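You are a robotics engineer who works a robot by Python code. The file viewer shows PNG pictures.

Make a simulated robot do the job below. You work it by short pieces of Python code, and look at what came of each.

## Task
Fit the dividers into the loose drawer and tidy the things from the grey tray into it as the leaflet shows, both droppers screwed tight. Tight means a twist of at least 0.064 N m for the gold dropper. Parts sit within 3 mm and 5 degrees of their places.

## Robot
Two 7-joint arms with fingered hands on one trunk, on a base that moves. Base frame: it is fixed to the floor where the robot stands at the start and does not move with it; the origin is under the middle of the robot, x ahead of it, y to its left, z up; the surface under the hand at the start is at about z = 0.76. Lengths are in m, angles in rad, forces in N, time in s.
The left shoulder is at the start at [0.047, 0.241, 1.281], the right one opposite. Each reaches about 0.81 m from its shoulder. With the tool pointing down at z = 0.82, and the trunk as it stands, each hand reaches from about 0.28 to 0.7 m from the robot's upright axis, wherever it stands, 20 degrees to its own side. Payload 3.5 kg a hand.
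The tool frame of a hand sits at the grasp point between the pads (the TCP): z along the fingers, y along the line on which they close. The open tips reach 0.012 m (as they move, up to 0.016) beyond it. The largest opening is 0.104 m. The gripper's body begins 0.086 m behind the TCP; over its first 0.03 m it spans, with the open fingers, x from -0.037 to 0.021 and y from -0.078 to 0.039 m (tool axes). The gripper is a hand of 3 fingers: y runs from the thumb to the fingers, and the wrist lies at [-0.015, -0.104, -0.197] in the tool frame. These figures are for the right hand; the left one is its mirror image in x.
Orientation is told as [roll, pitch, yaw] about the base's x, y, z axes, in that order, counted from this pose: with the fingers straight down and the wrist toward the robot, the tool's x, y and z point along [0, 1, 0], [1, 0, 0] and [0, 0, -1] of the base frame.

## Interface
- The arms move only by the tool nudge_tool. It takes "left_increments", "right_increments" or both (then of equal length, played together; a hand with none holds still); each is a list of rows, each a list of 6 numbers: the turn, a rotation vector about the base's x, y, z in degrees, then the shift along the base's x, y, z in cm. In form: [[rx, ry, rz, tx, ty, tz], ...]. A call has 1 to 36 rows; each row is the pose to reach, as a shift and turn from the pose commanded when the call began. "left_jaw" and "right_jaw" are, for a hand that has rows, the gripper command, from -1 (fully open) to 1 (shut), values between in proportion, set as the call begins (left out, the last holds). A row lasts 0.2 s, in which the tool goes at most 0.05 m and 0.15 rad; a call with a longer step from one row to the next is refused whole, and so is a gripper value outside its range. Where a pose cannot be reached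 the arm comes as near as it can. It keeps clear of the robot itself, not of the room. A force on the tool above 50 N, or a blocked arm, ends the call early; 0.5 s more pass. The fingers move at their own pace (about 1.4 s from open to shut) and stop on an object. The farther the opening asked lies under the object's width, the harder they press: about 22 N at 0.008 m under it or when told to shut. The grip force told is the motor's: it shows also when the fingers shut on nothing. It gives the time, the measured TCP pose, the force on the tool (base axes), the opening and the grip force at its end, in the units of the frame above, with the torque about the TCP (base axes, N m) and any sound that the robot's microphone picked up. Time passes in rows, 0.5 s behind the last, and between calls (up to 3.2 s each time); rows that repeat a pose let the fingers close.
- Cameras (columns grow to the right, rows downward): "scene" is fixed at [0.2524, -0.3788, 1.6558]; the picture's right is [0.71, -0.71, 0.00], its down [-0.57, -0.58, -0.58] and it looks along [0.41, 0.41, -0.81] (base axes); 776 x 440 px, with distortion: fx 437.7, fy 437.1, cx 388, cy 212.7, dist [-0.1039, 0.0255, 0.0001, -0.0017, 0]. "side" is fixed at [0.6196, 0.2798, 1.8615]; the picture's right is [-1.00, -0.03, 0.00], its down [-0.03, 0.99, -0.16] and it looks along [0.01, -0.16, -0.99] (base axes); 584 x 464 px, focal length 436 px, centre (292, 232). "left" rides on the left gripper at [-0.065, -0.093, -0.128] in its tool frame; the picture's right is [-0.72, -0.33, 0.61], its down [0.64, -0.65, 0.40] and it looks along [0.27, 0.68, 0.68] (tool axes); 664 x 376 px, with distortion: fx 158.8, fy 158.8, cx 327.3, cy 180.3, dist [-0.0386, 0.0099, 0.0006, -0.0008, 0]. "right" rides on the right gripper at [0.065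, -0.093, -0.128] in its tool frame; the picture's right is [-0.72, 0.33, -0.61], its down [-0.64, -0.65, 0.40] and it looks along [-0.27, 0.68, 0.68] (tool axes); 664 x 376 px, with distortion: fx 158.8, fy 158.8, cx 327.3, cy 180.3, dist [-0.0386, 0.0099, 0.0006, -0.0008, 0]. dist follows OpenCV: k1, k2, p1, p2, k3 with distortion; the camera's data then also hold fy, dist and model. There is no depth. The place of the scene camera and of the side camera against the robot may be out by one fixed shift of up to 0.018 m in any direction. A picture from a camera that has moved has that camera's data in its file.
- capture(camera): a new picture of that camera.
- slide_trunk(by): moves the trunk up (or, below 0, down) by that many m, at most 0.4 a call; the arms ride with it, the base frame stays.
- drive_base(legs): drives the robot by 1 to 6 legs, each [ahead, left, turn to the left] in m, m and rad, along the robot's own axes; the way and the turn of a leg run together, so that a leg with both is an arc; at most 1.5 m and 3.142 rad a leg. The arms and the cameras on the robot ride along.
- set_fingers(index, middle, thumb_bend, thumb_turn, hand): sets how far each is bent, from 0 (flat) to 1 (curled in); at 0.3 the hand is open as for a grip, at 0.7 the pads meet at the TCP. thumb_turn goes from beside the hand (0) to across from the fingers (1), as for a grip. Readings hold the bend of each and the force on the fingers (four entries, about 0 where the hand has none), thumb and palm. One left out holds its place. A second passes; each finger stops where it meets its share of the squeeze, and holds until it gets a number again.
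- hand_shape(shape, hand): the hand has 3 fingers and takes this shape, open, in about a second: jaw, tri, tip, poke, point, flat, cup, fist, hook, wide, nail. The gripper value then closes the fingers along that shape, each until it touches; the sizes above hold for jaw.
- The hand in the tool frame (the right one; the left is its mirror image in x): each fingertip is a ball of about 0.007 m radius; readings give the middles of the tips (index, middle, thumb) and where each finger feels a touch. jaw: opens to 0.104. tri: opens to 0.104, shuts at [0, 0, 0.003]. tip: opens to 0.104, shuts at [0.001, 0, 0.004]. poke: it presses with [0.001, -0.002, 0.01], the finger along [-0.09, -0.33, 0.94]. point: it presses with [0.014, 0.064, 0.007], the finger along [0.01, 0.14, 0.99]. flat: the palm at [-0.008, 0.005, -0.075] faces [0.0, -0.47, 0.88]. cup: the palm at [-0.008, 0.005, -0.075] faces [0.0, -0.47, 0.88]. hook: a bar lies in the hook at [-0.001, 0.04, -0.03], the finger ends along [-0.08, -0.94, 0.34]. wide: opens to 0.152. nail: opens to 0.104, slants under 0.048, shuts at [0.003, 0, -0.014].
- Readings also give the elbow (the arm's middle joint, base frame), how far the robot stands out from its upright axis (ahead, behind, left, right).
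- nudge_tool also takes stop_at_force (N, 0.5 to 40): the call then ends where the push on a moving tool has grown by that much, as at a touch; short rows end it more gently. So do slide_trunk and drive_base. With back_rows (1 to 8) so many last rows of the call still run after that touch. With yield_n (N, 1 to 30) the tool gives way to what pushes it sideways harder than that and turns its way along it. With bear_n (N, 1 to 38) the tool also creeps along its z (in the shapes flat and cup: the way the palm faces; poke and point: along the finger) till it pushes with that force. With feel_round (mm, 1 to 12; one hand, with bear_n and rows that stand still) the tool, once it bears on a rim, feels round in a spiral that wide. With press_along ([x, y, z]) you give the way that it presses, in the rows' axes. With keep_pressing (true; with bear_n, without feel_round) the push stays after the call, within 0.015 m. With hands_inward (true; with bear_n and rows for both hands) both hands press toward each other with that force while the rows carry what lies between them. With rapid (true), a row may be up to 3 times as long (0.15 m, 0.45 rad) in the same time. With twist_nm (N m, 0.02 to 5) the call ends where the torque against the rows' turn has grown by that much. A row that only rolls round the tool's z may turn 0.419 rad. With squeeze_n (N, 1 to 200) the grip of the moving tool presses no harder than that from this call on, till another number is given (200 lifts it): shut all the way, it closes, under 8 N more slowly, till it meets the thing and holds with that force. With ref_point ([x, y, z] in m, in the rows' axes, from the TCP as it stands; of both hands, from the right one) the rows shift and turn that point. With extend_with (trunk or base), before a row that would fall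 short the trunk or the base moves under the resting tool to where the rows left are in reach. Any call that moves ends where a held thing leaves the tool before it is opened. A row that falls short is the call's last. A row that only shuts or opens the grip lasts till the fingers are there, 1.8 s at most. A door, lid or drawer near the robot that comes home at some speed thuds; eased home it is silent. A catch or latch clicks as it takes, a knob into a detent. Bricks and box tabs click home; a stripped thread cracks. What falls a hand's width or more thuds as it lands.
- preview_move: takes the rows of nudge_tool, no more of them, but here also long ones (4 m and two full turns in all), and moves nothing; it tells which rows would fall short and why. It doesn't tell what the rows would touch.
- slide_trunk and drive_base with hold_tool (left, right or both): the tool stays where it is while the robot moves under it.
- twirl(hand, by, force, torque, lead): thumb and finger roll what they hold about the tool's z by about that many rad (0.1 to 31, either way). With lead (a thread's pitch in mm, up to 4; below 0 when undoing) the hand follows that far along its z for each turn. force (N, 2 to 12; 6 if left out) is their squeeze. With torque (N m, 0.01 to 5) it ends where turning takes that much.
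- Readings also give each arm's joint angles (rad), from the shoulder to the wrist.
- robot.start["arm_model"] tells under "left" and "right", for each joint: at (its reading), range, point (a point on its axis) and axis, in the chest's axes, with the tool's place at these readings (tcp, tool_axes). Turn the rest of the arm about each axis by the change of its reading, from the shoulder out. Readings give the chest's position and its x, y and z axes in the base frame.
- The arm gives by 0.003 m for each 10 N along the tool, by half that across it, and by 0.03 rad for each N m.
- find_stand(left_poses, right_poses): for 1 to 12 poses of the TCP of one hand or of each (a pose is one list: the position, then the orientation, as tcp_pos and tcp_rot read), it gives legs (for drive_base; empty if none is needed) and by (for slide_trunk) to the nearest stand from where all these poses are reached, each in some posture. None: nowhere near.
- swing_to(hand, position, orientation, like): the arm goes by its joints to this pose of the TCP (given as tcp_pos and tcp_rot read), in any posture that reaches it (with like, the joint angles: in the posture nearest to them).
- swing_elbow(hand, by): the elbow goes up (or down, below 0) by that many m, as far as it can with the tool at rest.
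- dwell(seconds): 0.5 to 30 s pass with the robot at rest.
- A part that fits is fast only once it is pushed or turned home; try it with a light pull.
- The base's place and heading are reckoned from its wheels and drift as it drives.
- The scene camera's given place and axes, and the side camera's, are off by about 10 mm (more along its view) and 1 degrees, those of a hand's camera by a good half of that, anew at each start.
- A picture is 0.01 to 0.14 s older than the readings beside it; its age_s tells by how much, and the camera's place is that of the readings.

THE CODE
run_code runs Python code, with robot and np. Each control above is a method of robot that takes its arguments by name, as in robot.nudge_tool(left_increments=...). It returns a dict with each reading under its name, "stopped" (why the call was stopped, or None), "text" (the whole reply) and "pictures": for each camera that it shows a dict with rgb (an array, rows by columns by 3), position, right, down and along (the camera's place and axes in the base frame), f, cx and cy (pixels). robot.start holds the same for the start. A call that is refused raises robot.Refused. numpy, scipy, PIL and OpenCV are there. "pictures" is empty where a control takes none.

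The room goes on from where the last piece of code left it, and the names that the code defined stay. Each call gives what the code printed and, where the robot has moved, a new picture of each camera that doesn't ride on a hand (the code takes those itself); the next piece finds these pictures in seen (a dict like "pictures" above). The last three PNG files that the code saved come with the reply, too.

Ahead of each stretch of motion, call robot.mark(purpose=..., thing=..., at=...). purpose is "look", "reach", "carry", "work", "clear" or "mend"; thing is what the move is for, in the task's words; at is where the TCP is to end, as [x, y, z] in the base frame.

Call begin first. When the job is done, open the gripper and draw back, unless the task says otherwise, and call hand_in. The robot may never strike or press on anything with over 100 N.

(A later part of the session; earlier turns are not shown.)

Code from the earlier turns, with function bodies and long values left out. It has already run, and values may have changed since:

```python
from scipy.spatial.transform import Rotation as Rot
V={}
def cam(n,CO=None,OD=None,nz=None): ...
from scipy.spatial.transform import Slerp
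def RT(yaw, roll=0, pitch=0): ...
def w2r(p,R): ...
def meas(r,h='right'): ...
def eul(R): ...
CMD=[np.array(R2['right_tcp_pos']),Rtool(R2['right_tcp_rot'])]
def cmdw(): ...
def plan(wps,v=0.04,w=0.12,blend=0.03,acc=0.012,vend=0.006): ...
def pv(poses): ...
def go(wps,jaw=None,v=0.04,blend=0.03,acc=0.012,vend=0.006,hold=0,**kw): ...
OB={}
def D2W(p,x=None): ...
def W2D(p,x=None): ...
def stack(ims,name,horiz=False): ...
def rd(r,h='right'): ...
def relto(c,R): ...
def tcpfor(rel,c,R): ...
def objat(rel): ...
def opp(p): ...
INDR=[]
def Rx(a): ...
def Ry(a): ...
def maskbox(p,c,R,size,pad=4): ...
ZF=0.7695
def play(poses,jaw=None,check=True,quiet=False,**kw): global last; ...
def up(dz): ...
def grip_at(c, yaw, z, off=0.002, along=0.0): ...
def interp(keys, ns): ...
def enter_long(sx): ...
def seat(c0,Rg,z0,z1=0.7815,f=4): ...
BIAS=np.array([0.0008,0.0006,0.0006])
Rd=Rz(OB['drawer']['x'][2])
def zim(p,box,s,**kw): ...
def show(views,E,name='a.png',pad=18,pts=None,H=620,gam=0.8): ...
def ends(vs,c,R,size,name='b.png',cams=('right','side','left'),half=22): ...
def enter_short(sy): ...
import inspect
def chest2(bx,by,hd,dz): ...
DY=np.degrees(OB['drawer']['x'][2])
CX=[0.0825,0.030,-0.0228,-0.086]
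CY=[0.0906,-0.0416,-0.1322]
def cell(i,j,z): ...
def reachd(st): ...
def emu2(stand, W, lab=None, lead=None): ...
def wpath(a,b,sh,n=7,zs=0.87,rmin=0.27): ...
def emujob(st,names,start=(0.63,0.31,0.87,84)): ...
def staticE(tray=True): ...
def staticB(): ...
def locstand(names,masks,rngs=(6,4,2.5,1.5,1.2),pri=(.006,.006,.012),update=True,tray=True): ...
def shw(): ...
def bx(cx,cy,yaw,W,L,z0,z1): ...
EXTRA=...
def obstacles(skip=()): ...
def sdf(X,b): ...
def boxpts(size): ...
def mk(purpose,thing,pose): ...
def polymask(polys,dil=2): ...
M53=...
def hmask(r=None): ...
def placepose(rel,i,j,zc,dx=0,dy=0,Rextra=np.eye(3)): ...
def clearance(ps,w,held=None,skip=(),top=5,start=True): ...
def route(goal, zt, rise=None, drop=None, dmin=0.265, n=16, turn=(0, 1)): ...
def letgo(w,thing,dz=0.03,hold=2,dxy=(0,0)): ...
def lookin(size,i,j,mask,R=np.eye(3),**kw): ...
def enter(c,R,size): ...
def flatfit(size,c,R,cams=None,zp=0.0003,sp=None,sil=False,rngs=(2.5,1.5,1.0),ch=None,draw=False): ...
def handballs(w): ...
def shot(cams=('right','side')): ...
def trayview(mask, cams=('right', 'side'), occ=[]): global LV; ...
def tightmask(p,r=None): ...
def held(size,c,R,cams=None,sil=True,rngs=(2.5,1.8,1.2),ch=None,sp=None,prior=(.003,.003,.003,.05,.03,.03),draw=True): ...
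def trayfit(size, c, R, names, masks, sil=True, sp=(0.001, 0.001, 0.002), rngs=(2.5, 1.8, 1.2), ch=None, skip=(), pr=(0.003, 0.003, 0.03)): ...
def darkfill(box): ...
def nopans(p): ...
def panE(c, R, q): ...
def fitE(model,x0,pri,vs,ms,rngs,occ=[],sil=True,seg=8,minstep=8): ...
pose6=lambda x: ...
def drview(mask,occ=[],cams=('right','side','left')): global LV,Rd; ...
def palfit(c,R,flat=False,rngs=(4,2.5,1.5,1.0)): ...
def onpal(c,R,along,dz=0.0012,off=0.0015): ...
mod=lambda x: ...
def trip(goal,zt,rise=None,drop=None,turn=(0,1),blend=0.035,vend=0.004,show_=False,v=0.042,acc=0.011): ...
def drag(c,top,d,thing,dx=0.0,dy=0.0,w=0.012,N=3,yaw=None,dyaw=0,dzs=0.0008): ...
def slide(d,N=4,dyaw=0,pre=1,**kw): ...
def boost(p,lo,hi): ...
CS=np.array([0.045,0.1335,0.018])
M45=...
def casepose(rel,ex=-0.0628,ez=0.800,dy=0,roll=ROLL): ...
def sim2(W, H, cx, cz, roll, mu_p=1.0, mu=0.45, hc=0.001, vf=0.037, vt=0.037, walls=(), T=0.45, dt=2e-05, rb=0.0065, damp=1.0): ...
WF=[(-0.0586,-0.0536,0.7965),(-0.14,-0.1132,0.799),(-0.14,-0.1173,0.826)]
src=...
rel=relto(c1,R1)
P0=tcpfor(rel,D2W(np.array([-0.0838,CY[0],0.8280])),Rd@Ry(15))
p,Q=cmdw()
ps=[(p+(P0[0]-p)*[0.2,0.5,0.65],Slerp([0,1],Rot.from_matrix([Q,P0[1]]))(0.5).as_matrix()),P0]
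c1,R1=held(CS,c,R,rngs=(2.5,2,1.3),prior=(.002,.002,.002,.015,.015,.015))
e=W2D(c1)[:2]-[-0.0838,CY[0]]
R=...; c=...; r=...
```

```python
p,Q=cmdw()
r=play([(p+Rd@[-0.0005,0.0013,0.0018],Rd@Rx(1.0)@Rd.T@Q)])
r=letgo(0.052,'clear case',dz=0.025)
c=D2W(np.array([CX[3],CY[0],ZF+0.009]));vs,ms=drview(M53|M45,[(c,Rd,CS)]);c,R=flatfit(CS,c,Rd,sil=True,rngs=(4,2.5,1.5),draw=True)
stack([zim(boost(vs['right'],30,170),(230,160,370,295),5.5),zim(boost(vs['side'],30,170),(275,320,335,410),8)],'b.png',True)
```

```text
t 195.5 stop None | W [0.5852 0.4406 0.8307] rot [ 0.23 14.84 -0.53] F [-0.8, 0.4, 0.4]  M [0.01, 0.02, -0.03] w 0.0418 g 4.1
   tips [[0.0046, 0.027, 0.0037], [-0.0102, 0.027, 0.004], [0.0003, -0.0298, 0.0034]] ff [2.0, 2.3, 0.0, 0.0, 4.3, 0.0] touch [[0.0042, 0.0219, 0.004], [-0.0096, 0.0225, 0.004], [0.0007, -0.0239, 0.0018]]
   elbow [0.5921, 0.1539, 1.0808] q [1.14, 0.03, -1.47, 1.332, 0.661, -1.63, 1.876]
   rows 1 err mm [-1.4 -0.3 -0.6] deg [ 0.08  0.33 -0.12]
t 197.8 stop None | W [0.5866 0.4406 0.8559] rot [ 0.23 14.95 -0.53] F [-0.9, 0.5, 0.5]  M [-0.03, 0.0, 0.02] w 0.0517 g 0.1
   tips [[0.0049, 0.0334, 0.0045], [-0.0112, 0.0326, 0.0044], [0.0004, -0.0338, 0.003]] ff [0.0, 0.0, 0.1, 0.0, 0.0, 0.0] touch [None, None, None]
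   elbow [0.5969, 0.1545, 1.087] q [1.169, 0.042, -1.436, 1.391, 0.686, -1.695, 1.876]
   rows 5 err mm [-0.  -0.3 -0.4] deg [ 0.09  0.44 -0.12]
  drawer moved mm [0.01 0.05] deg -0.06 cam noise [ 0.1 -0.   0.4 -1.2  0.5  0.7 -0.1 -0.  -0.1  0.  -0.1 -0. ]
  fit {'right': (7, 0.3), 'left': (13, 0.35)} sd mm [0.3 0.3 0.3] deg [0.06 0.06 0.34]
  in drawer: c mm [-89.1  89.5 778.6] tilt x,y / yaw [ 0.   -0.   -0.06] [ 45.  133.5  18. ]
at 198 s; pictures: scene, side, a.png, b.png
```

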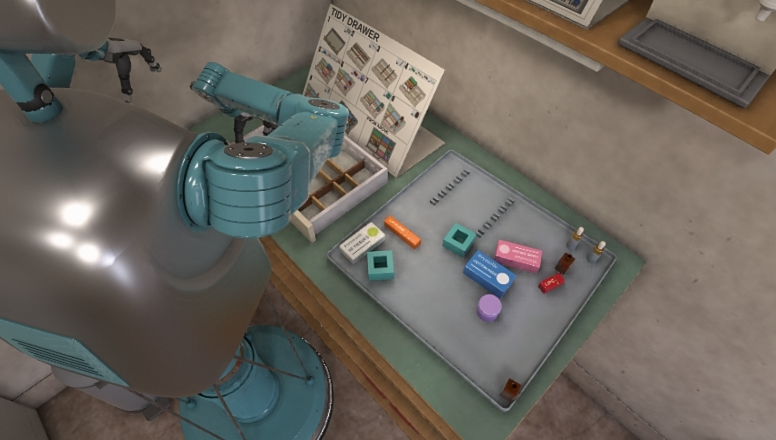

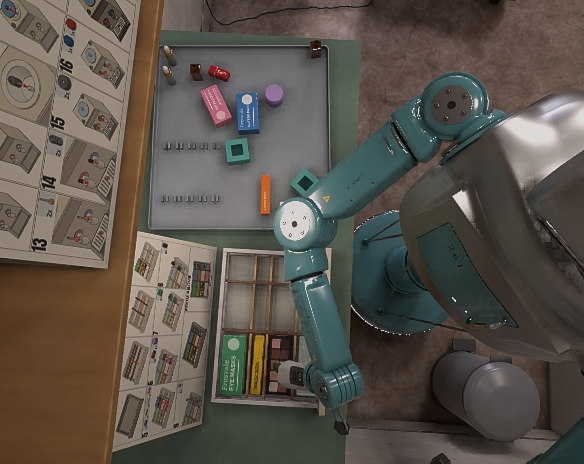

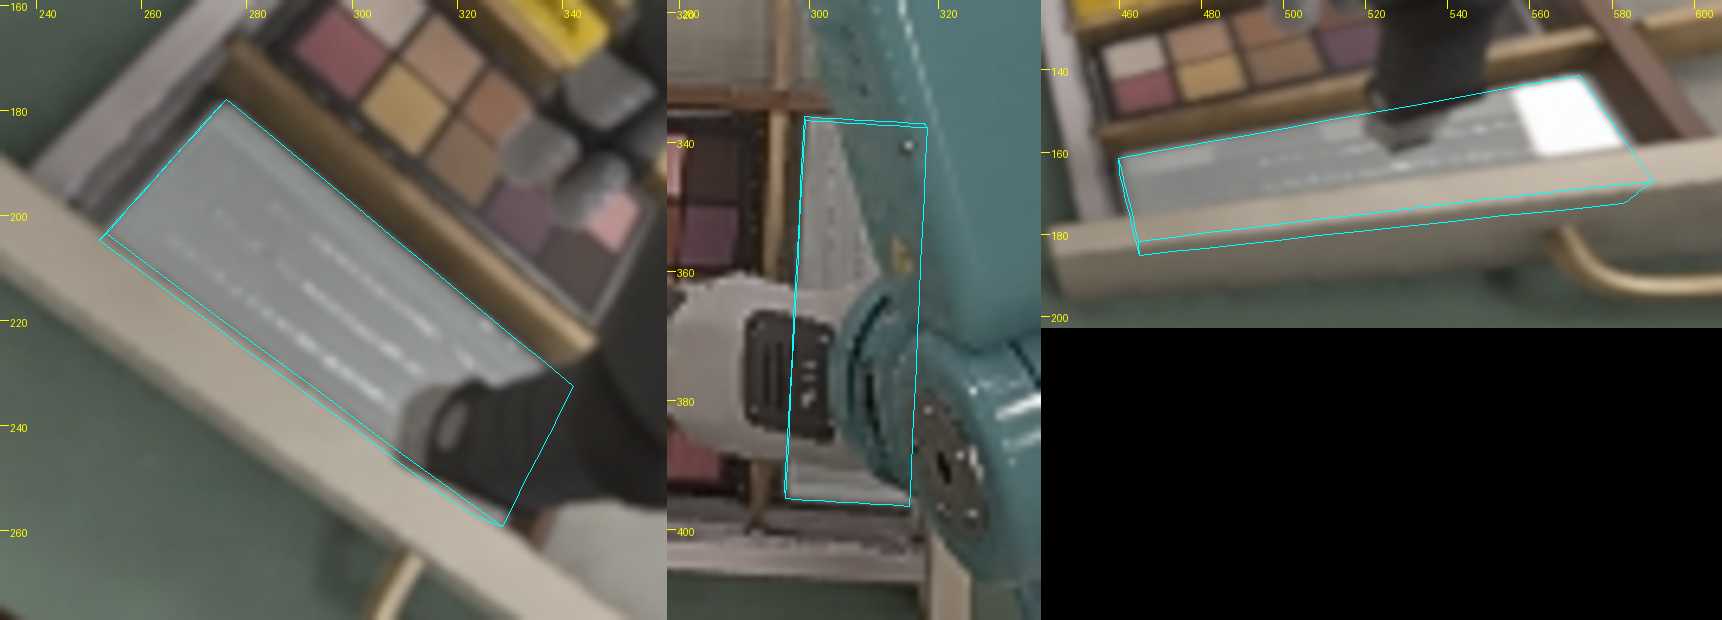

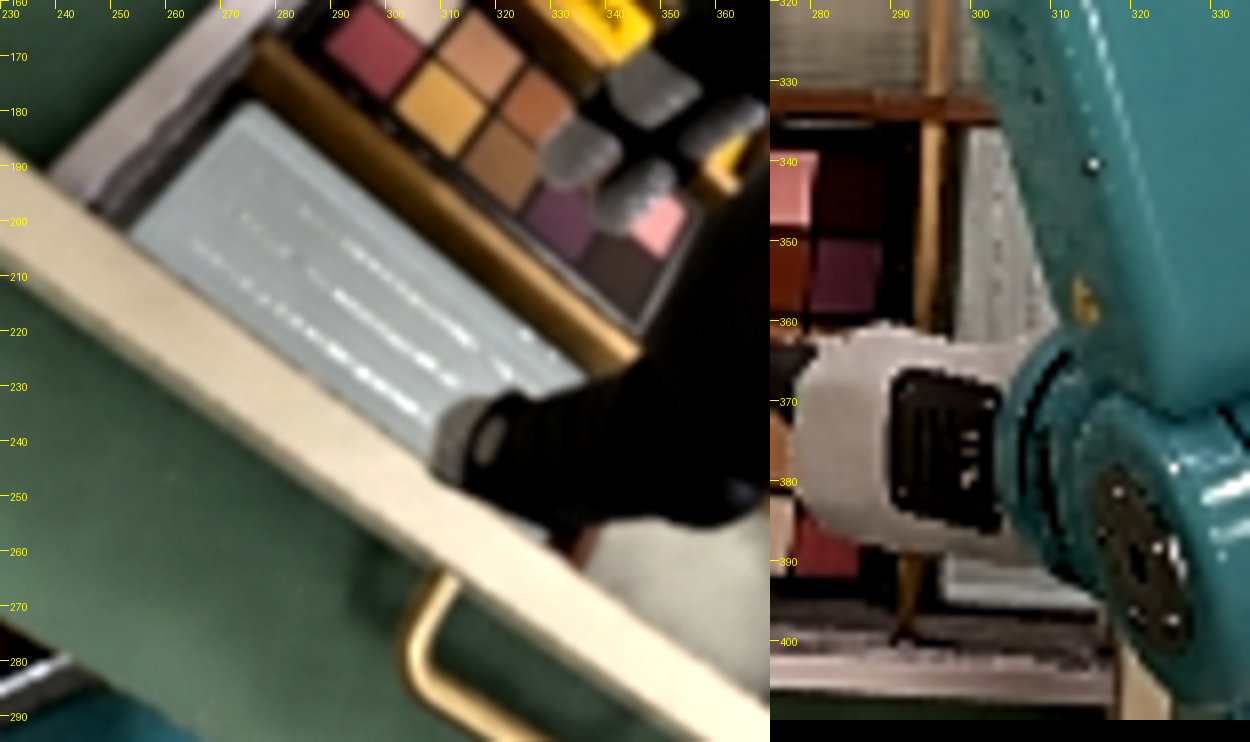

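```python
vs,ms,n=LV
flatfit(CS,c,R,('right',),sil=True,rngs=(2,1.3));flatfit(CS,c,R,('left',),sil=True,rngs=(2,1.3))
ms['side']=tightmask(vs['side'])&False;flatfit(CS,c,R,('side',),sil=True,rngs=(2,1.3))
mk('mend','clear case',(D2W(np.array([-0.181,0.1,0.8165])),RT(0)))
r=robot.set_fingers(index=0.03,middle=0.03,hand='right');last=r;rd(r);print(r['right_bend'])
tp,tR=meas(r);print([(W2D(tp+tR@t)*1000).round(1) for t in r['right_fingertips']])
```

```text
fit {'right': (7, 0.01)} sd mm [0.3 3.  0.3] deg [0.06 0.06 0.5 ]
  in drawer: c mm [-89.6  89.5 778.5] tilt x,y / yaw [ 0.   -0.   -0.27] [ 45.  133.5  18. ]
  fit {'left': (13, 0.07)} sd mm [0.3 0.3 0.3] deg [0.06 0.06 0.37]
  in drawer: c mm [-88.4  89.5 778.5] tilt x,y / yaw [-0.   -0.   -0.47] [ 45.  133.5  18. ]
  fit {'side': (5, 0.03)} sd mm [1.7 0.5 0.3] deg [0.06 0.06 1.43]
  in drawer: c mm [-87.2  89.4 778.5] tilt x,y / yaw [0.  0.  0.2] [ 45.  133.5  18. ]
t 199.1 stop None | W [0.5863 0.4407 0.8557] rot [ 0.23 14.95 -0.53] F [0.0, -0.3, 0.3] [-0.16, -0.25, 0.01] M [-0.02, 0.01, 0.0] w 0.0665 g 0.1
   tips [[0.007, 0.0468, 0.004], [-0.0118, 0.0467, 0.0052], [-0.0005, -0.0356, 0.0029]] ff [0.0, 0.0, 0.1, 0.1, 0.0, 0.0] touch [None, None, None]
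   elbow [0.5969, 0.1545, 1.087] q [1.169, 0.042, -1.436, 1.391, 0.686, -1.695, 1.874]
[0.39, 0.39, 0.48, 1.0]
[array([-37.4,  97.9, 839.8]), array([-37.5,  79.1, 838.6]), array([-116.6,   89.1,  862.1])]
at 199 s; pictures: scene, side
```

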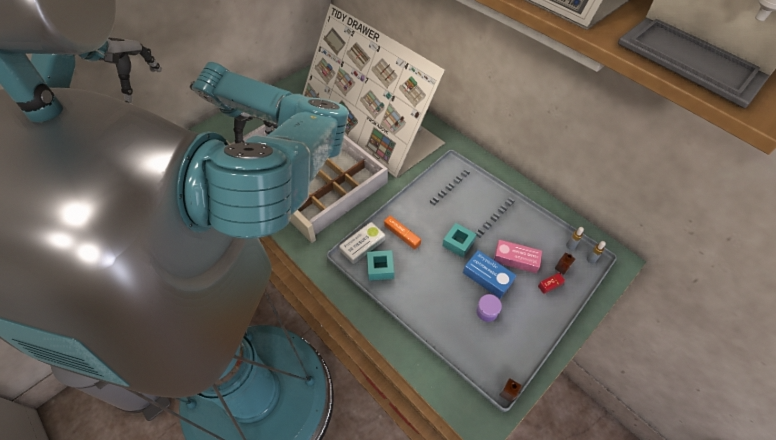

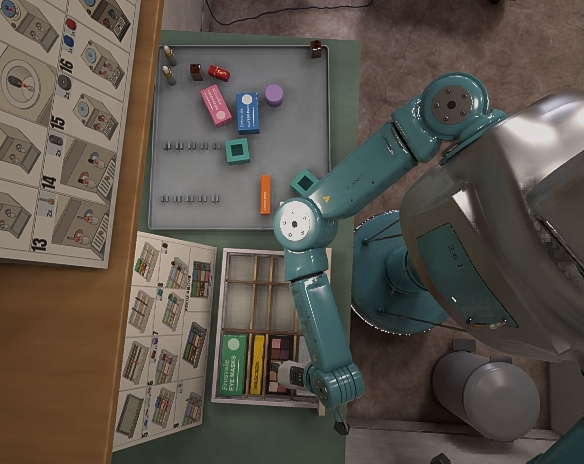

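```python
c=D2W(np.array([-0.0889,0.0895,ZF+0.009]))
A=(D2W(np.array([-0.178,0.0975,0.868])),RT(DY,0,22))
r=go([A],v=0.025,acc=0.01,vend=0.008,squeeze_n=10);print(r['right_bend'])
tp,tR=meas(r);print([(W2D(tp+tR@t)*1000).round(1) for t in r['right_fingertips']])
```

```text
t 200.8 stop None | W [0.4882 0.452  0.8691] rot [ 0.17 22.23 -1.27] F [-0.2, 0.0, -0.1]  M [-0.01, -0.03, 0.01] w 0.1027 g 0.1
   tips [[0.0096, 0.0815, -0.0093], [-0.0102, 0.0852, -0.0062], [-0.0005, -0.0356, 0.0029]] ff [0.0, 0.0, 0.0, 0.0, 0.0, 0.1] touch [None, None, None]
   elbow [0.5769, 0.1791, 1.0949] q [1.199, -0.066, -1.51, 1.464, 0.86, -1.733, 2.086]
   rows 6 err mm [-1.8  1.4  1.1] deg [0.17 0.23 0.1 ]
[0.13, 0.14, 0.46, 0.99]
[array([-100.9,  108.7,  846.9]), array([-98.6,  88.9, 842.6]), array([-213.9,   98.2,  879.9])]
at 201 s; pictures: scene, side
```

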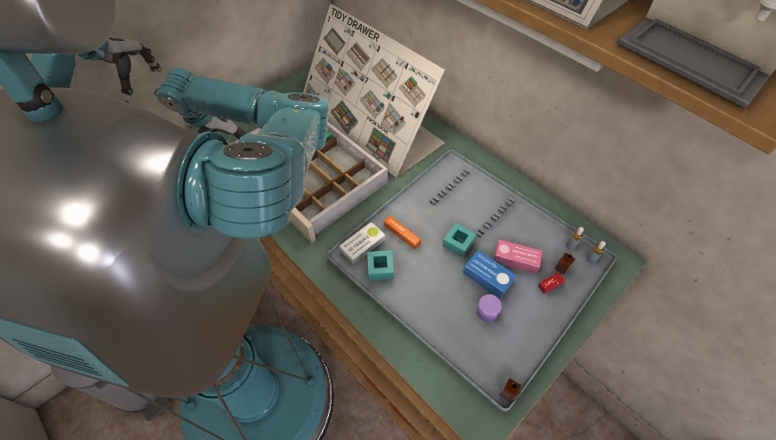

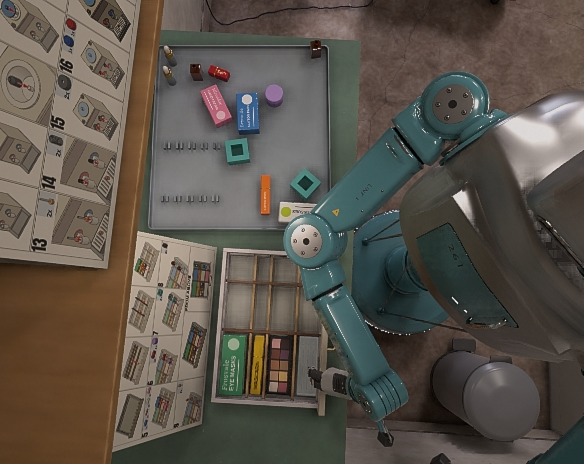

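```python
MFG=M53|polymask([[(335,160),(350,148),(380,143),(400,176),(360,180),(340,178)]])
vs,ms=drview(MFG,[(c,Rd,CS)])
for cams in[('side',),('left',),('right',),None]: c1,R1=flatfit(CS,c,Rd,cams,sil=True,rngs=(2.5,1.5,1.2),draw=cams is None)
flatfit(CS,c,Rd,None,sil=True,rngs=(2.5,1.5,1.2),sp=[.001,.001,.0005])
zim(boost(vs['side'],30,170),(255,320,335,410),9).save('b.png')
```

```text
drawer moved mm [-0.   -0.05] deg 0.06 cam noise [ 0.5  0.1 -0.  -1.   0.7  0.2  0.4  1.2  0.1 -0.4  0.2 -0.5]
  fit {'side': (7, 0.11)} sd mm [0.9 0.5 0.3] deg [0.06 0.06 1.23]
  in drawer: c mm [-89.7  89.4 778.5] tilt x,y / yaw [ 0.   -0.    0.15] [ 45.  133.5  18. ]
Traceback (most recent call last):
  File "code142", line 3, in <module>
    for cams in[('side',),('left',),('right',),None]: c1,R1=flatfit(CS,c,Rd,cams,sil=True,rngs=(2.5,1.5,1.2),draw=cams is None)
                                                            ~~~~~~~^^^^^^^^^^^^^^^^^^^^^^^^^^^^^^^^^^^^^^^^^^^^^^^^^^^^^^^^^^^^
  File "code94", line 6, in flatfit
    c,R,sz=fitpose(size,c0,R0_,v,ms,prior=(.003,.003,zp,.001,.001,.03),rngs=rngs,sil=sil,occ=drawer_boxes(OB['drawer']['x'])+inboxes(),sizeprior=sp);indr(c,R,sz)
           ~~~~~~~^^^^^^^^^^^^^^^^^^^^^^^^^^^^^^^^^^^^^^^^^^^^^^^^^^^^^^^^^^^^^^^^^^^^^^^^^^^^^^^^^^^^^^^^^^^^^^^^^^^^^^^^^^^^^^^^^^^^^^^^^^^^^^^^^^
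  File "code30", line 42, in fitpose
    s=least_squares(res,x,x_scale=np.minimum(pr,0.002));x=s.x
  File "code30", line 41, in res
    e=np.concatenate(list(r.values()));return np.r_[np.sign(e)*np.sqrt(np.log1p(e*e)),x/pr]
ValueError: need at least one array to concatenate
at 201 s; pictures: none, as the robot has not moved
```

```python
c=D2W(np.array([-0.0893,0.0894,ZF+0.009]))
p,Q=cmdw();G=(p+Rd@[0.0025,0.001,-0.0495],Q)
ps=plan([G],v=0.012,acc=0.004,vend=0.003);print(len(ps))
r=play(ps);print(r['right_bend'])
tp,tR=meas(r);print([(W2D(tp+tR@t)*1000).round(1) for t in r['right_fingertips']])
```

```text
7
t 202.7 stop None | W [0.4919 0.452  0.8175] rot [ 0.11 22.23 -1.16] F [-0.5, 0.7, 0.5]  M [-0.04, -0.1, -0.01] w 0.1156 g 0.0
   tips [[0.0111, 0.0941, -0.0213], [-0.0113, 0.1029, -0.015], [-0.0004, -0.0344, 0.0038]] ff [0.0, 1.0, 0.0, 0.0, 0.0, 0.1] touch [None, [-0.0109, 0.1043, -0.01], None]
   elbow [0.5697, 0.179, 1.0823] q [1.148, -0.079, -1.595, 1.354, 0.824, -1.6, 2.07]
   rows 7 err mm [-0.6  0.4 -1. ] deg [0.11 0.23 0.24]
[0.01, 0.02, 0.57, 1.0]
[array([-80.9, 110.7, 801.6]), array([-75.1,  88.3, 792.4]), array([-209.3,   98.6,  827. ])]
at 203 s; pictures: scene, side
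```

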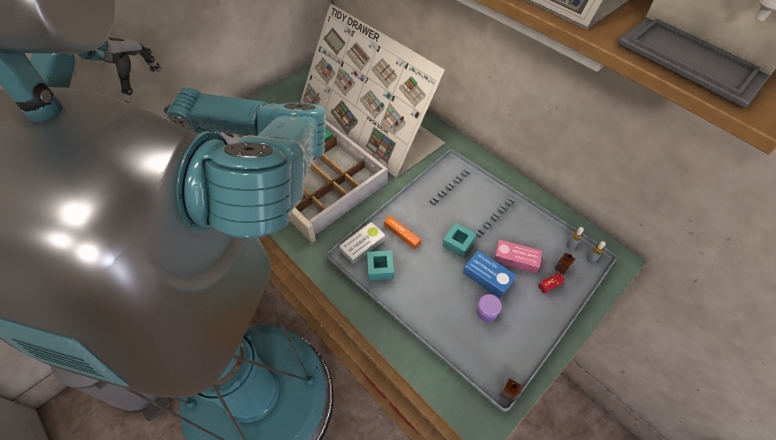

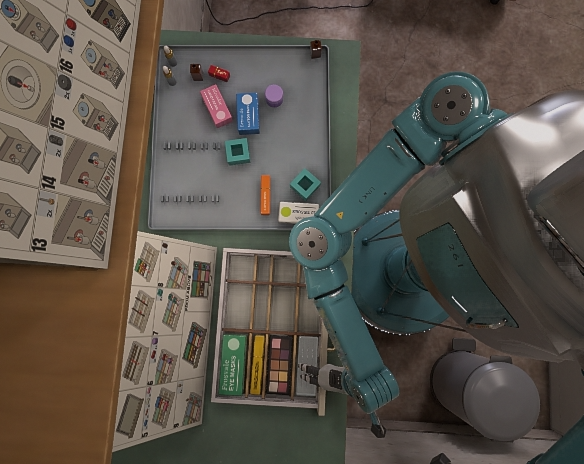

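```python
p,Q=cmdw();dz=np.array([0,0,-0.0025]);d=Rd@[0.0028,0.0012,0]
r=play([(p+dz,Q),(p+dz+d/2,Q),(p+dz+d,Q)])
vs,ms=drview(MFG,[(c,Rd,CS)]);ms['side']=tightmask(vs['side'])&False
tp,tR=meas(r);ms['side']=maskbox(vs['side'],tp+tR@[0,0.04,-0.05],tR,[0.05,0.14,0.09],pad=1)
c1,R1=flatfit(CS,c+Rd@[0.003,0.001,0],Rd,('side',),sil=True,rngs=(3,2,1.5),draw=True)
zim(boost(vs['side'],30,170),(255,320,335,410),9).save('b.png')
```

```text
t 203.8 stop None | W [0.4958 0.453  0.8177] rot [ 0.11 22.12 -1.1 ] F [-1.1, -0.3, 2.9]  M [-0.1, -0.41, -0.03] w 0.117 g 1.9
   tips [[0.0109, 0.0958, -0.0229], [-0.0122, 0.1022, -0.0148], [-0.0003, -0.0326, 0.003]] ff [0.0, 4.2, 0.0, 0.0, 0.0, 0.0] touch [None, [-0.0117, 0.1036, -0.01], None]
   elbow [0.5697, 0.179, 1.0823] q [1.15, -0.08, -1.593, 1.34, 0.82, -1.593, 2.058]
   rows 3 err mm [0.5 0.3 1.7] deg [0.11 0.11 0.3 ]
  drawer moved mm [-0.03  0.01] deg -0.01 cam noise [ 0.7  0.3  0.8 -1.1  1.6 -0.1  0.2  1.1  0.2 -0.4  0.2 -0.4]
  fit {'side': (6, 0.03)} sd mm [1.2 0.5 0.3] deg [0.06 0.06 1.34]
  in drawer: c mm [-87.3  89.2 778.5] tilt x,y / yaw [-0.  -0.  -0.6] [ 45.  133.5  18. ]
at 204 s; pictures: scene, side, a.png, b.png
```

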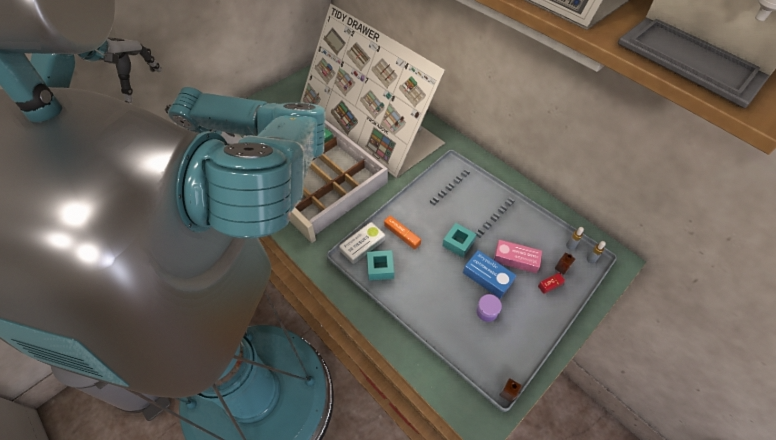

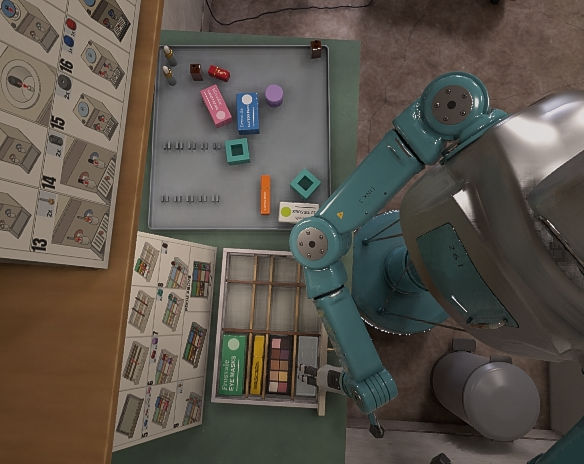

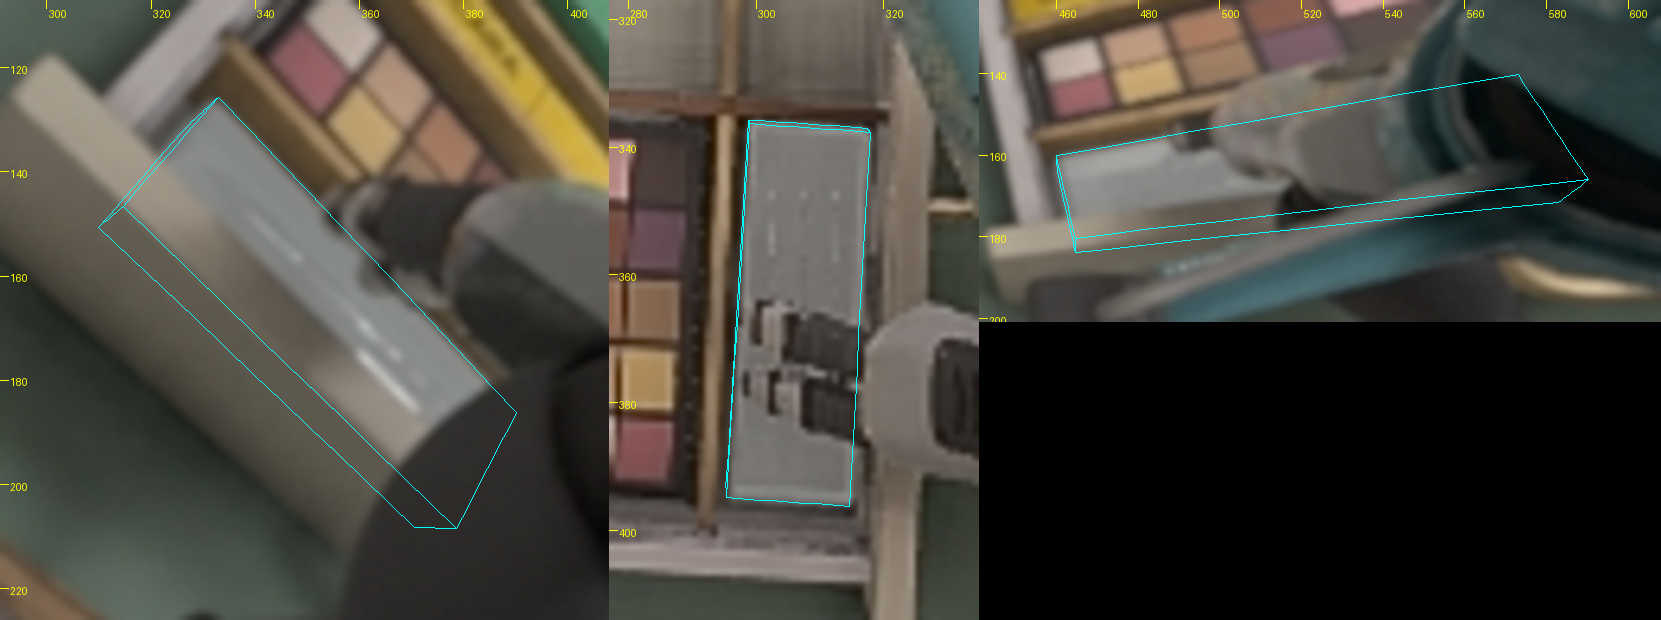

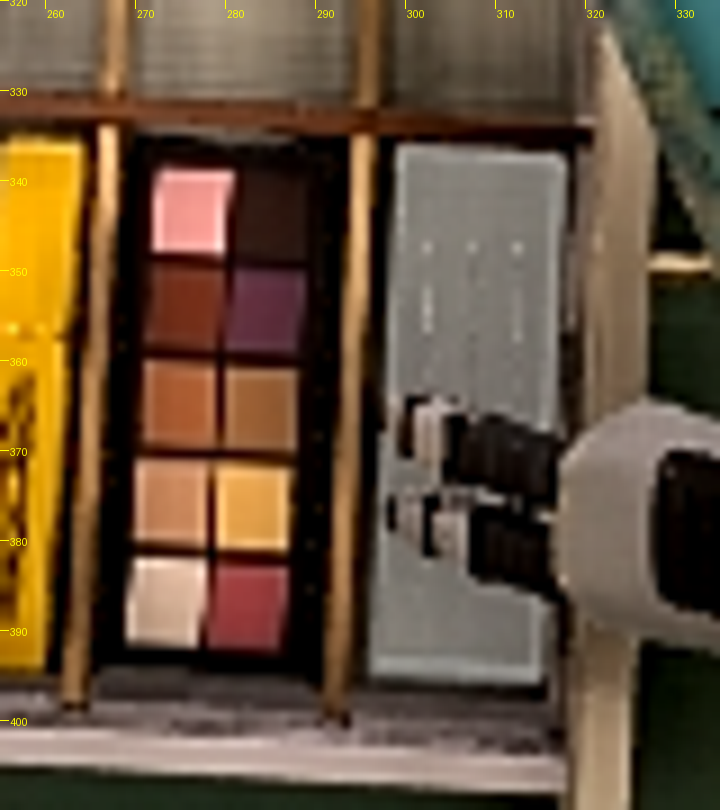

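```python
p,Q=cmdw();d=Rd@[0.001,0.0015,0]
b=OB['blue']['x'];BS=np.array([0.0533,0.0997,0.032])
G=grip_at(b[:2],np.degrees(b[2]),0.7952,off=0.0008,along=0.001);G=(G[0]-BIAS*[0.5,0.5,0.5],G[1]);A=(G[0]+[0,0,0.04],G[1])
keep=list(CMD);CMD[:]=w2r(p+d,Q)
ps=plan(route(A,0.875,rise=0.872,drop=0.84,turn=(0.08,0.7)),v=0.042,w=0.135,blend=0.025,vend=0.008,acc=0.011);CMD[:]=keep
ps=[(p+d,Q),(p+d,Q)]+ps;print(len(ps),pv(ps));print(np.array([np.r_[W2D(q)*1000,eul(Q_)[1]] for q,Q_ in ps[:9]]).round(0))
print('tip',np.array([W2D(q+Q_@[-0.011,0.103,-0.015])*1000 for q,Q_ in ps]).round(0)[:14])
```

```text
23 every row is in reach
[[-172.  101.  816.   22.]
 [-172.  101.  816.   22.]
 [-172.  101.  827.   22.]
 [-172.  101.  849.   22.]
 [-165.   88.  873.   22.]
 [-146.   52.  877.   22.]
 [-127.   15.  880.   20.]
 [-107.  -22.  883.   18.]
 [ -88.  -59.  883.   16.]]
tip [[ -70.   90.  791.]
 [ -70.   90.  791.]
 [ -70.   90.  802.]
 [ -70.   90.  824.]
 [ -64.   77.  848.]
 [ -44.   41.  853.]
 [ -25.    5.  860.]
 [  -5.  -31.  866.]
 [  15.  -67.  869.]
 [  35. -103.  871.]
 [  54. -138.  873.]
 [  74. -174.  875.]
 [  93. -210.  877.]
 [ 112. -246.  879.]]
at 204 s; pictures: scene, side
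```

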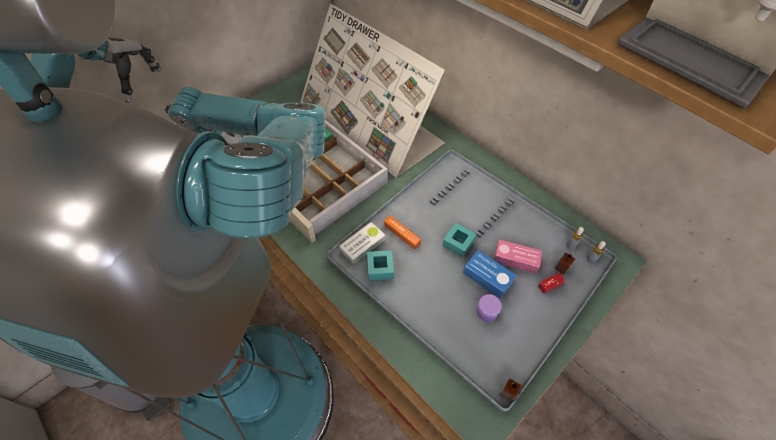

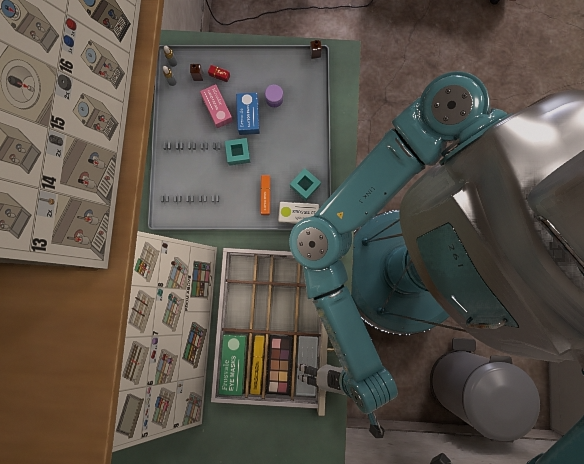

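```python
r=play(ps[:2])if False else None
mk('reach','blue cotton pad box',G)
r=play(ps)
c=D2W(np.array([-0.0863,0.0905,ZF+0.009]))
vs,ms=drview(MFG,[(c,Rd,CS)],cams=('side','left'))
for cams in[('side',),('left',),None]: c1,R1=flatfit(CS,c,Rd,cams,sil=True,rngs=(2.5,1.5,1.2),draw=cams is None)
zim(boost(vs['side'],20,190),(205,315,335,410),9).save('b.png')
```

```text
t 208.8 stop None | W [ 0.7463 -0.1865  0.8351] rot [0.11 0.8  4.69] F [1.0, 0.0, 0.1]  M [0.01, -0.01, 0.01] w 0.1177 g 0.0
   tips [[0.0109, 0.0958, -0.0229], [-0.0109, 0.1018, -0.0158], [-0.0003, -0.0343, 0.0033]] ff [0.1, 0.0, 0.0, 0.0, 0.1, 0.0] touch [None, None, None]
   elbow [0.4911, -0.2866, 1.2555] q [1.11, 1.876, -1.934, 1.895, 0.15, -0.33, 1.714]
   rows 23 err mm [-1.1 -1.1  0.2] deg [ 0.05  0.81 -0.18]
  drawer moved mm [-0.03  0.06] deg -0.0 cam noise [ 0.6  1.1  0.  -0.3  0.2 -0.6]
  fit {'side': (11, 0.06)} sd mm [0.4 0.5 0.3] deg [0.06 0.06 0.55]
  in drawer: c mm [-84.9  91.2 778.5] tilt x,y / yaw [0.   0.   0.02] [ 45.  133.5  18. ]
  fit {'left': (17, 0.02)} sd mm [0.3 0.3 0.3] deg [0.06 0.06 0.33]
  in drawer: c mm [-84.6  92.1 778.5] tilt x,y / yaw [ 0.    0.   -0.09] [ 45.  133.5  18. ]
  fit {'side': (11, 0.15), 'left': (17, 0.07)} sd mm [0.2 0.3 0.3] deg [0.06 0.06 0.29]
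  in drawer: c mm [-84.7  91.8 778.5] tilt x,y / yaw [ 0.   -0.   -0.04] [ 45.  133.5  18. ]
at 209 s; pictures: scene, side, a.png, b.png
```

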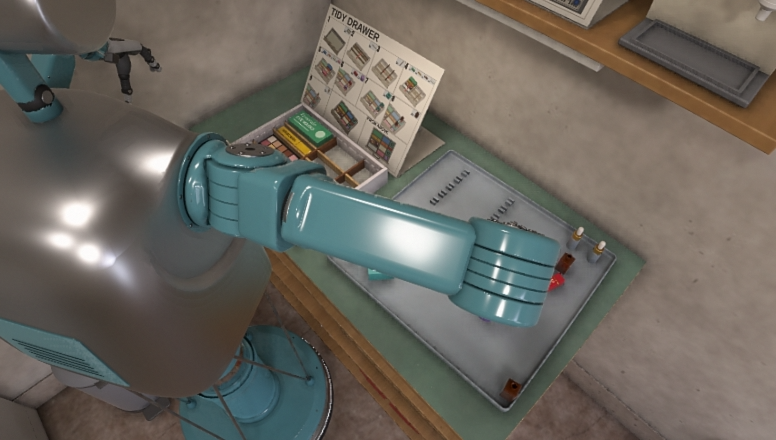

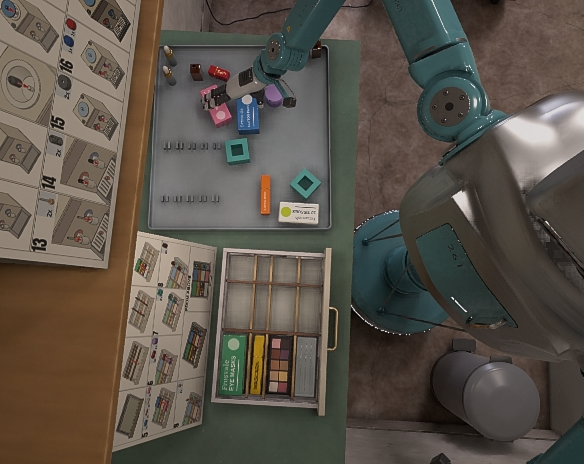

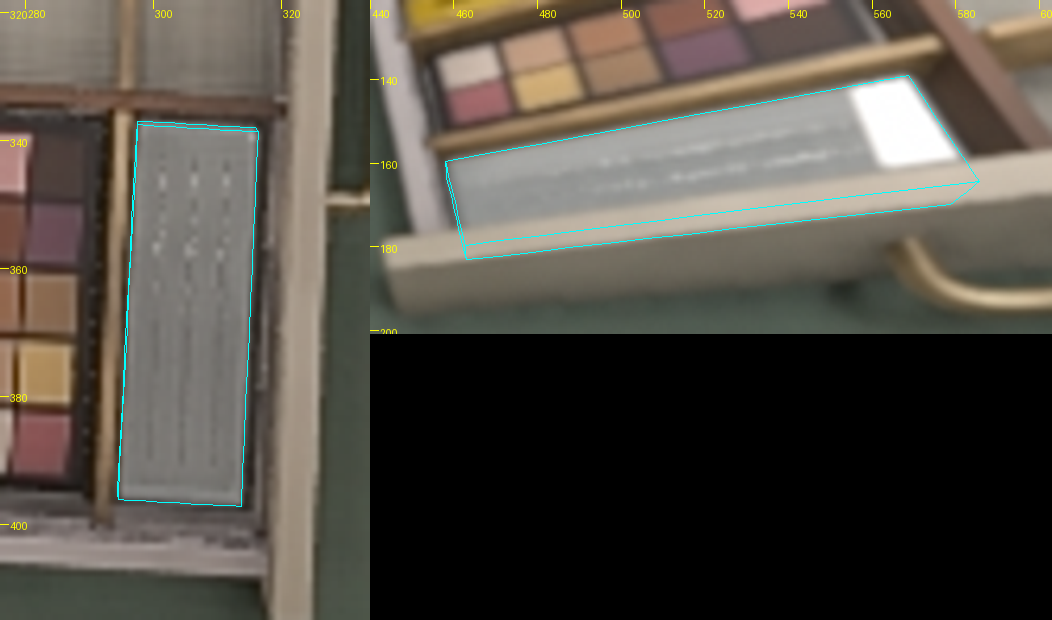

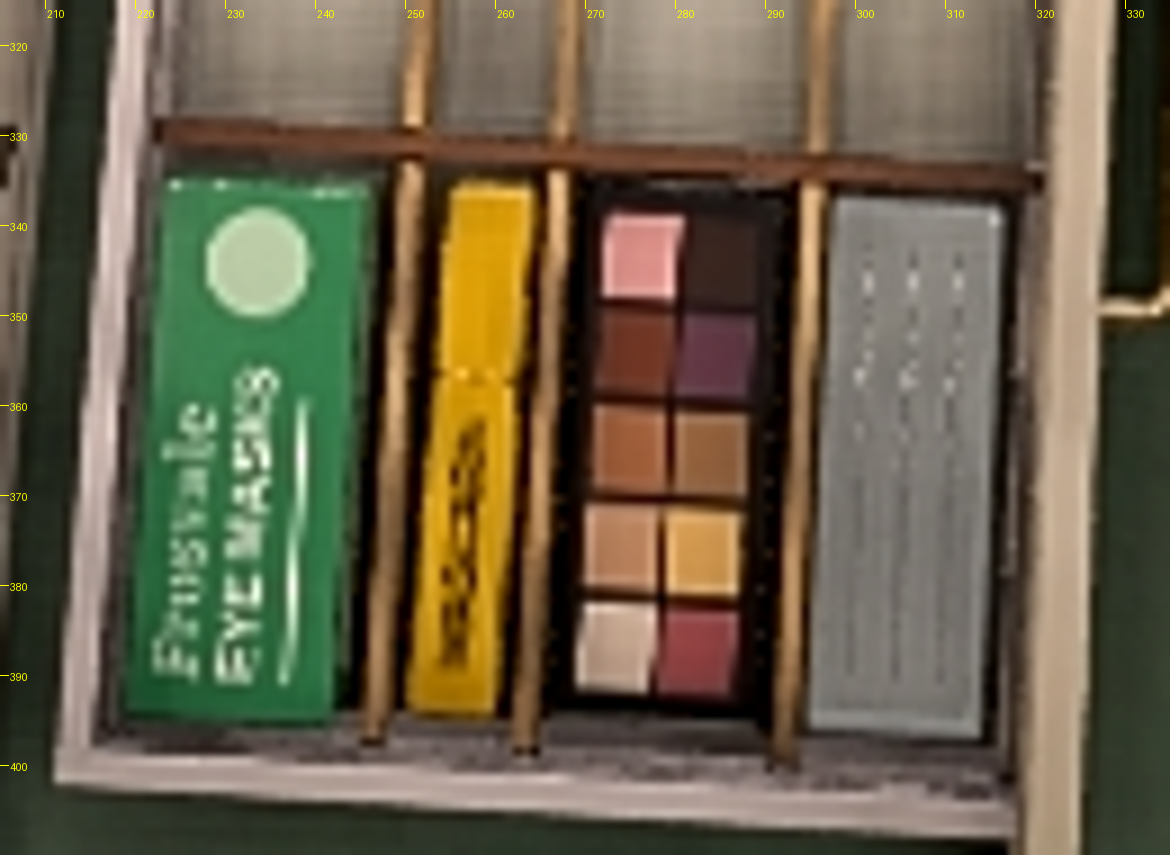

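```python
enter(D2W(np.array([-0.0847,0.0915,ZF+0.009])),Rd,CS)
NAME={5:'green',6:'masc',7:'pal',8:'clear'}
def recheck(i,cams=None,sil=False,rngs=(5,3,1.5,1.2),update=False,draw=False,c0=None,ch=None):
    keep=list(INDR);cd,R_,sz=INDR[i];del INDR[i]
    try: c,R=flatfit(np.array(sz),D2W(cd if c0 is None else np.array(c0)),Rd@R_,cams,sil=sil,rngs=rngs,draw=draw,ch=ch)
    finally: INDR[:]=keep
    if update: INDR[i]=(W2D(c),Rd.T@R,np.array(sz))
    return c,R
for cams in[('side',),('left',),None]:
    recheck(5,cams,c0=[0.085,0.091,0.786],draw=cams is None,ch=opp)
recheck(6,None,sil=True,ch=opp,rngs=(2.5,1.5))
ims=[]
for k in['v28_side','v33_side','v46_side','v48_side','v49_side',LV[2]+'side']:
    if k in V: ims.append(zim(cam(k),(208,322,268,405),4.3,gam=0.8,grid=20))
stack(ims,'b.png',True);print([k for k in V if k.endswith('side')][-32:])
```

```text
fit {'side': (25, 0.1)} sd mm [0.2 0.5 0.3] deg [0.06 0.06 0.37]
  in drawer: c mm [ 86.   93.7 786.3] tilt x,y / yaw [ 0.   -0.    0.22] [ 53.1 134.4  33.5]
  fit {'left': (28, 0.32)} sd mm [0.5 0.3 0.3] deg [0.06 0.06 0.5 ]
  in drawer: c mm [ 87.1  93.3 786.3] tilt x,y / yaw [-0.   -0.01  0.31] [ 53.1 134.4  33.5]
  fit {'side': (25, 0.14), 'left': (28, 0.16)} sd mm [0.2 0.2 0.2] deg [0.06 0.06 0.31]
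  in drawer: c mm [ 86.3  93.5 786.6] tilt x,y / yaw [-0.   -0.01  0.51] [ 53.1 134.4  33.5]
  fit {'side': (16, 0.38), 'left': (12, 0.12)} sd mm [0.3 0.4 0.3] deg [0.06 0.06 0.38]
  in drawer: c mm [ 30.   91.9 779.8] tilt x,y / yaw [ 0.  -0.  -0.8] [ 22.6 133.6  20.2]
['v30_side', 'v31_side', 'v32_side', 'v33_side', 'v34_side', 'v35_side', 'v36_side', 'v37_side', 'v38_side', 'v39_side', 'v40_side', 'v41_side', 'v42_side', 'v43_side', 'v44_side', 'v45_side', 'v46_side', 'v48_side', 'v49_side', 'v50_side', 'v51_side', 'v52_side', 'v54_side', 'v55_side', 'v56_side', 'v58_side', 'v59_side', 'v60_side', 'v61_side', 'v62_side', 'v63_side', 'v64_side']
at 209 s; pictures: a.png, b.png
```

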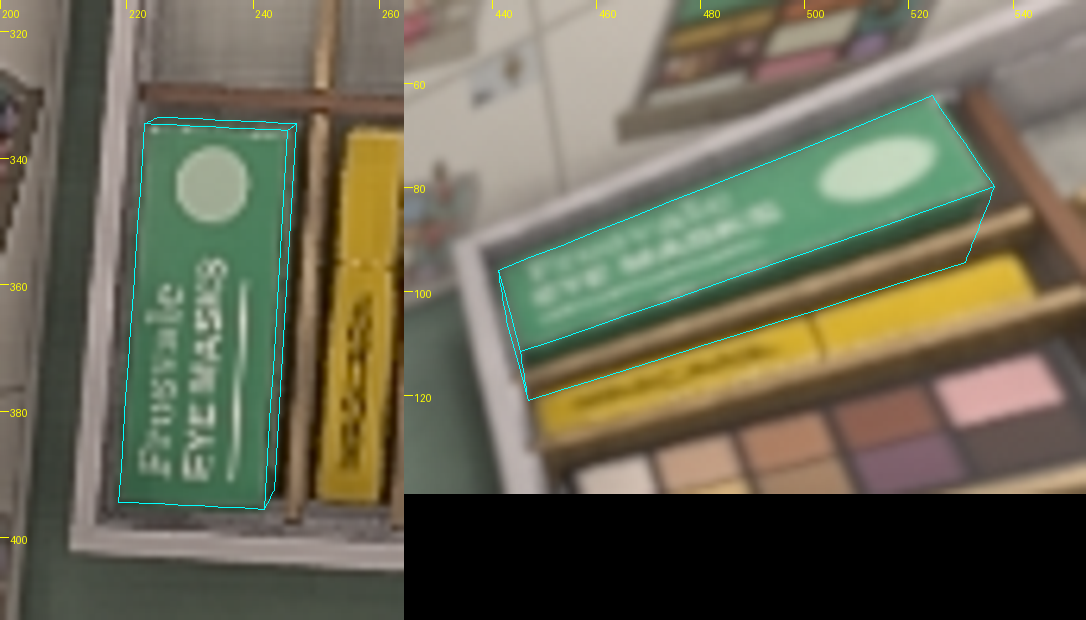

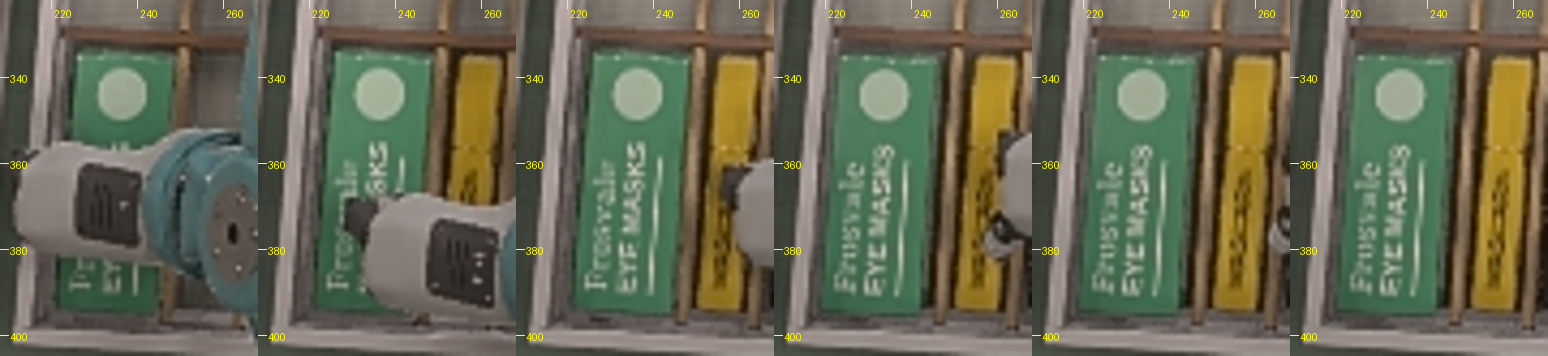

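```python
recheck(5,None,c0=[0.086,0.0935,0.786],update=True,ch=opp,rngs=(2,1.3))
Q=RT(DY,0,22);tipv=Q@[-0.011,0.102,-0.0155]
def padpose(xy,top,press): 
    p=D2W(np.array([xy[0],xy[1],0]))-tipv;p[2]=top+0.0318-press;return p,Q
P1=padpose((0.079,0.0925),0.8033,-0.003);P2=padpose((0.079,0.0925),0.8033,0.0025);d=Rd@[-0.0044,-0.003,0]
ps=plan(route(P1,0.875,rise=0.84,drop=0.868,turn=(0.3,0.9)),v=0.042,w=0.135,blend=0.025,vend=0.005,acc=0.011)
ps+=[P2,P2,(P2[0]+d/2,Q),(P2[0]+d,Q),(P2[0]+d,Q),(P2[0]+d+[0,0,0.006],Q),(P2[0]+d+[0,0,0.02],Q)]
print(len(ps),pv(ps));print('tip',np.array([W2D(q+Q_@[-0.011,0.103,-0.015])*1000 for q,Q_ in ps]).round(0))
print('leaflet',min(sdf(np.array([q+Q_@[-0.011,0.11,-0.015] for q,Q_ in ps]),EXTRA['leaflet'])))
```

```text
fit {'side': (25, 0.14), 'left': (28, 0.16)} sd mm [0.2 0.2 0.2] deg [0.06 0.06 0.31]
  in drawer: c mm [ 86.3  93.5 786.6] tilt x,y / yaw [-0.   -0.01  0.51] [ 53.1 134.4  33.5]
27 every row is in reach
tip [[ 198. -523.  856.]
 [ 194. -502.  861.]
 [ 188. -472.  867.]
 [ 181. -432.  875.]
 [ 174. -393.  881.]
 [ 166. -353.  883.]
 [ 159. -314.  883.]
 [ 152. -275.  880.]
 [ 145. -236.  878.]
 [ 138. -197.  875.]
 [ 130. -158.  873.]
 [ 123. -120.  871.]
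 [ 115.  -81.  868.]
 [ 107.  -42.  864.]
 [  98.   -3.  858.]
 [  90.   36.  851.]
 [  84.   71.  846.]
 [  80.   92.  834.]
 [  80.   93.  818.]
 [  80.   93.  813.]
 [  80.   93.  808.]
 [  80.   93.  808.]
 [  78.   91.  808.]
 [  75.   90.  808.]
 [  75.   90.  808.]
 [  75.   90.  814.]
 [  75.   90.  828.]]
leaflet 0.05674072615111546
at 209 s; pictures: scene, side
```

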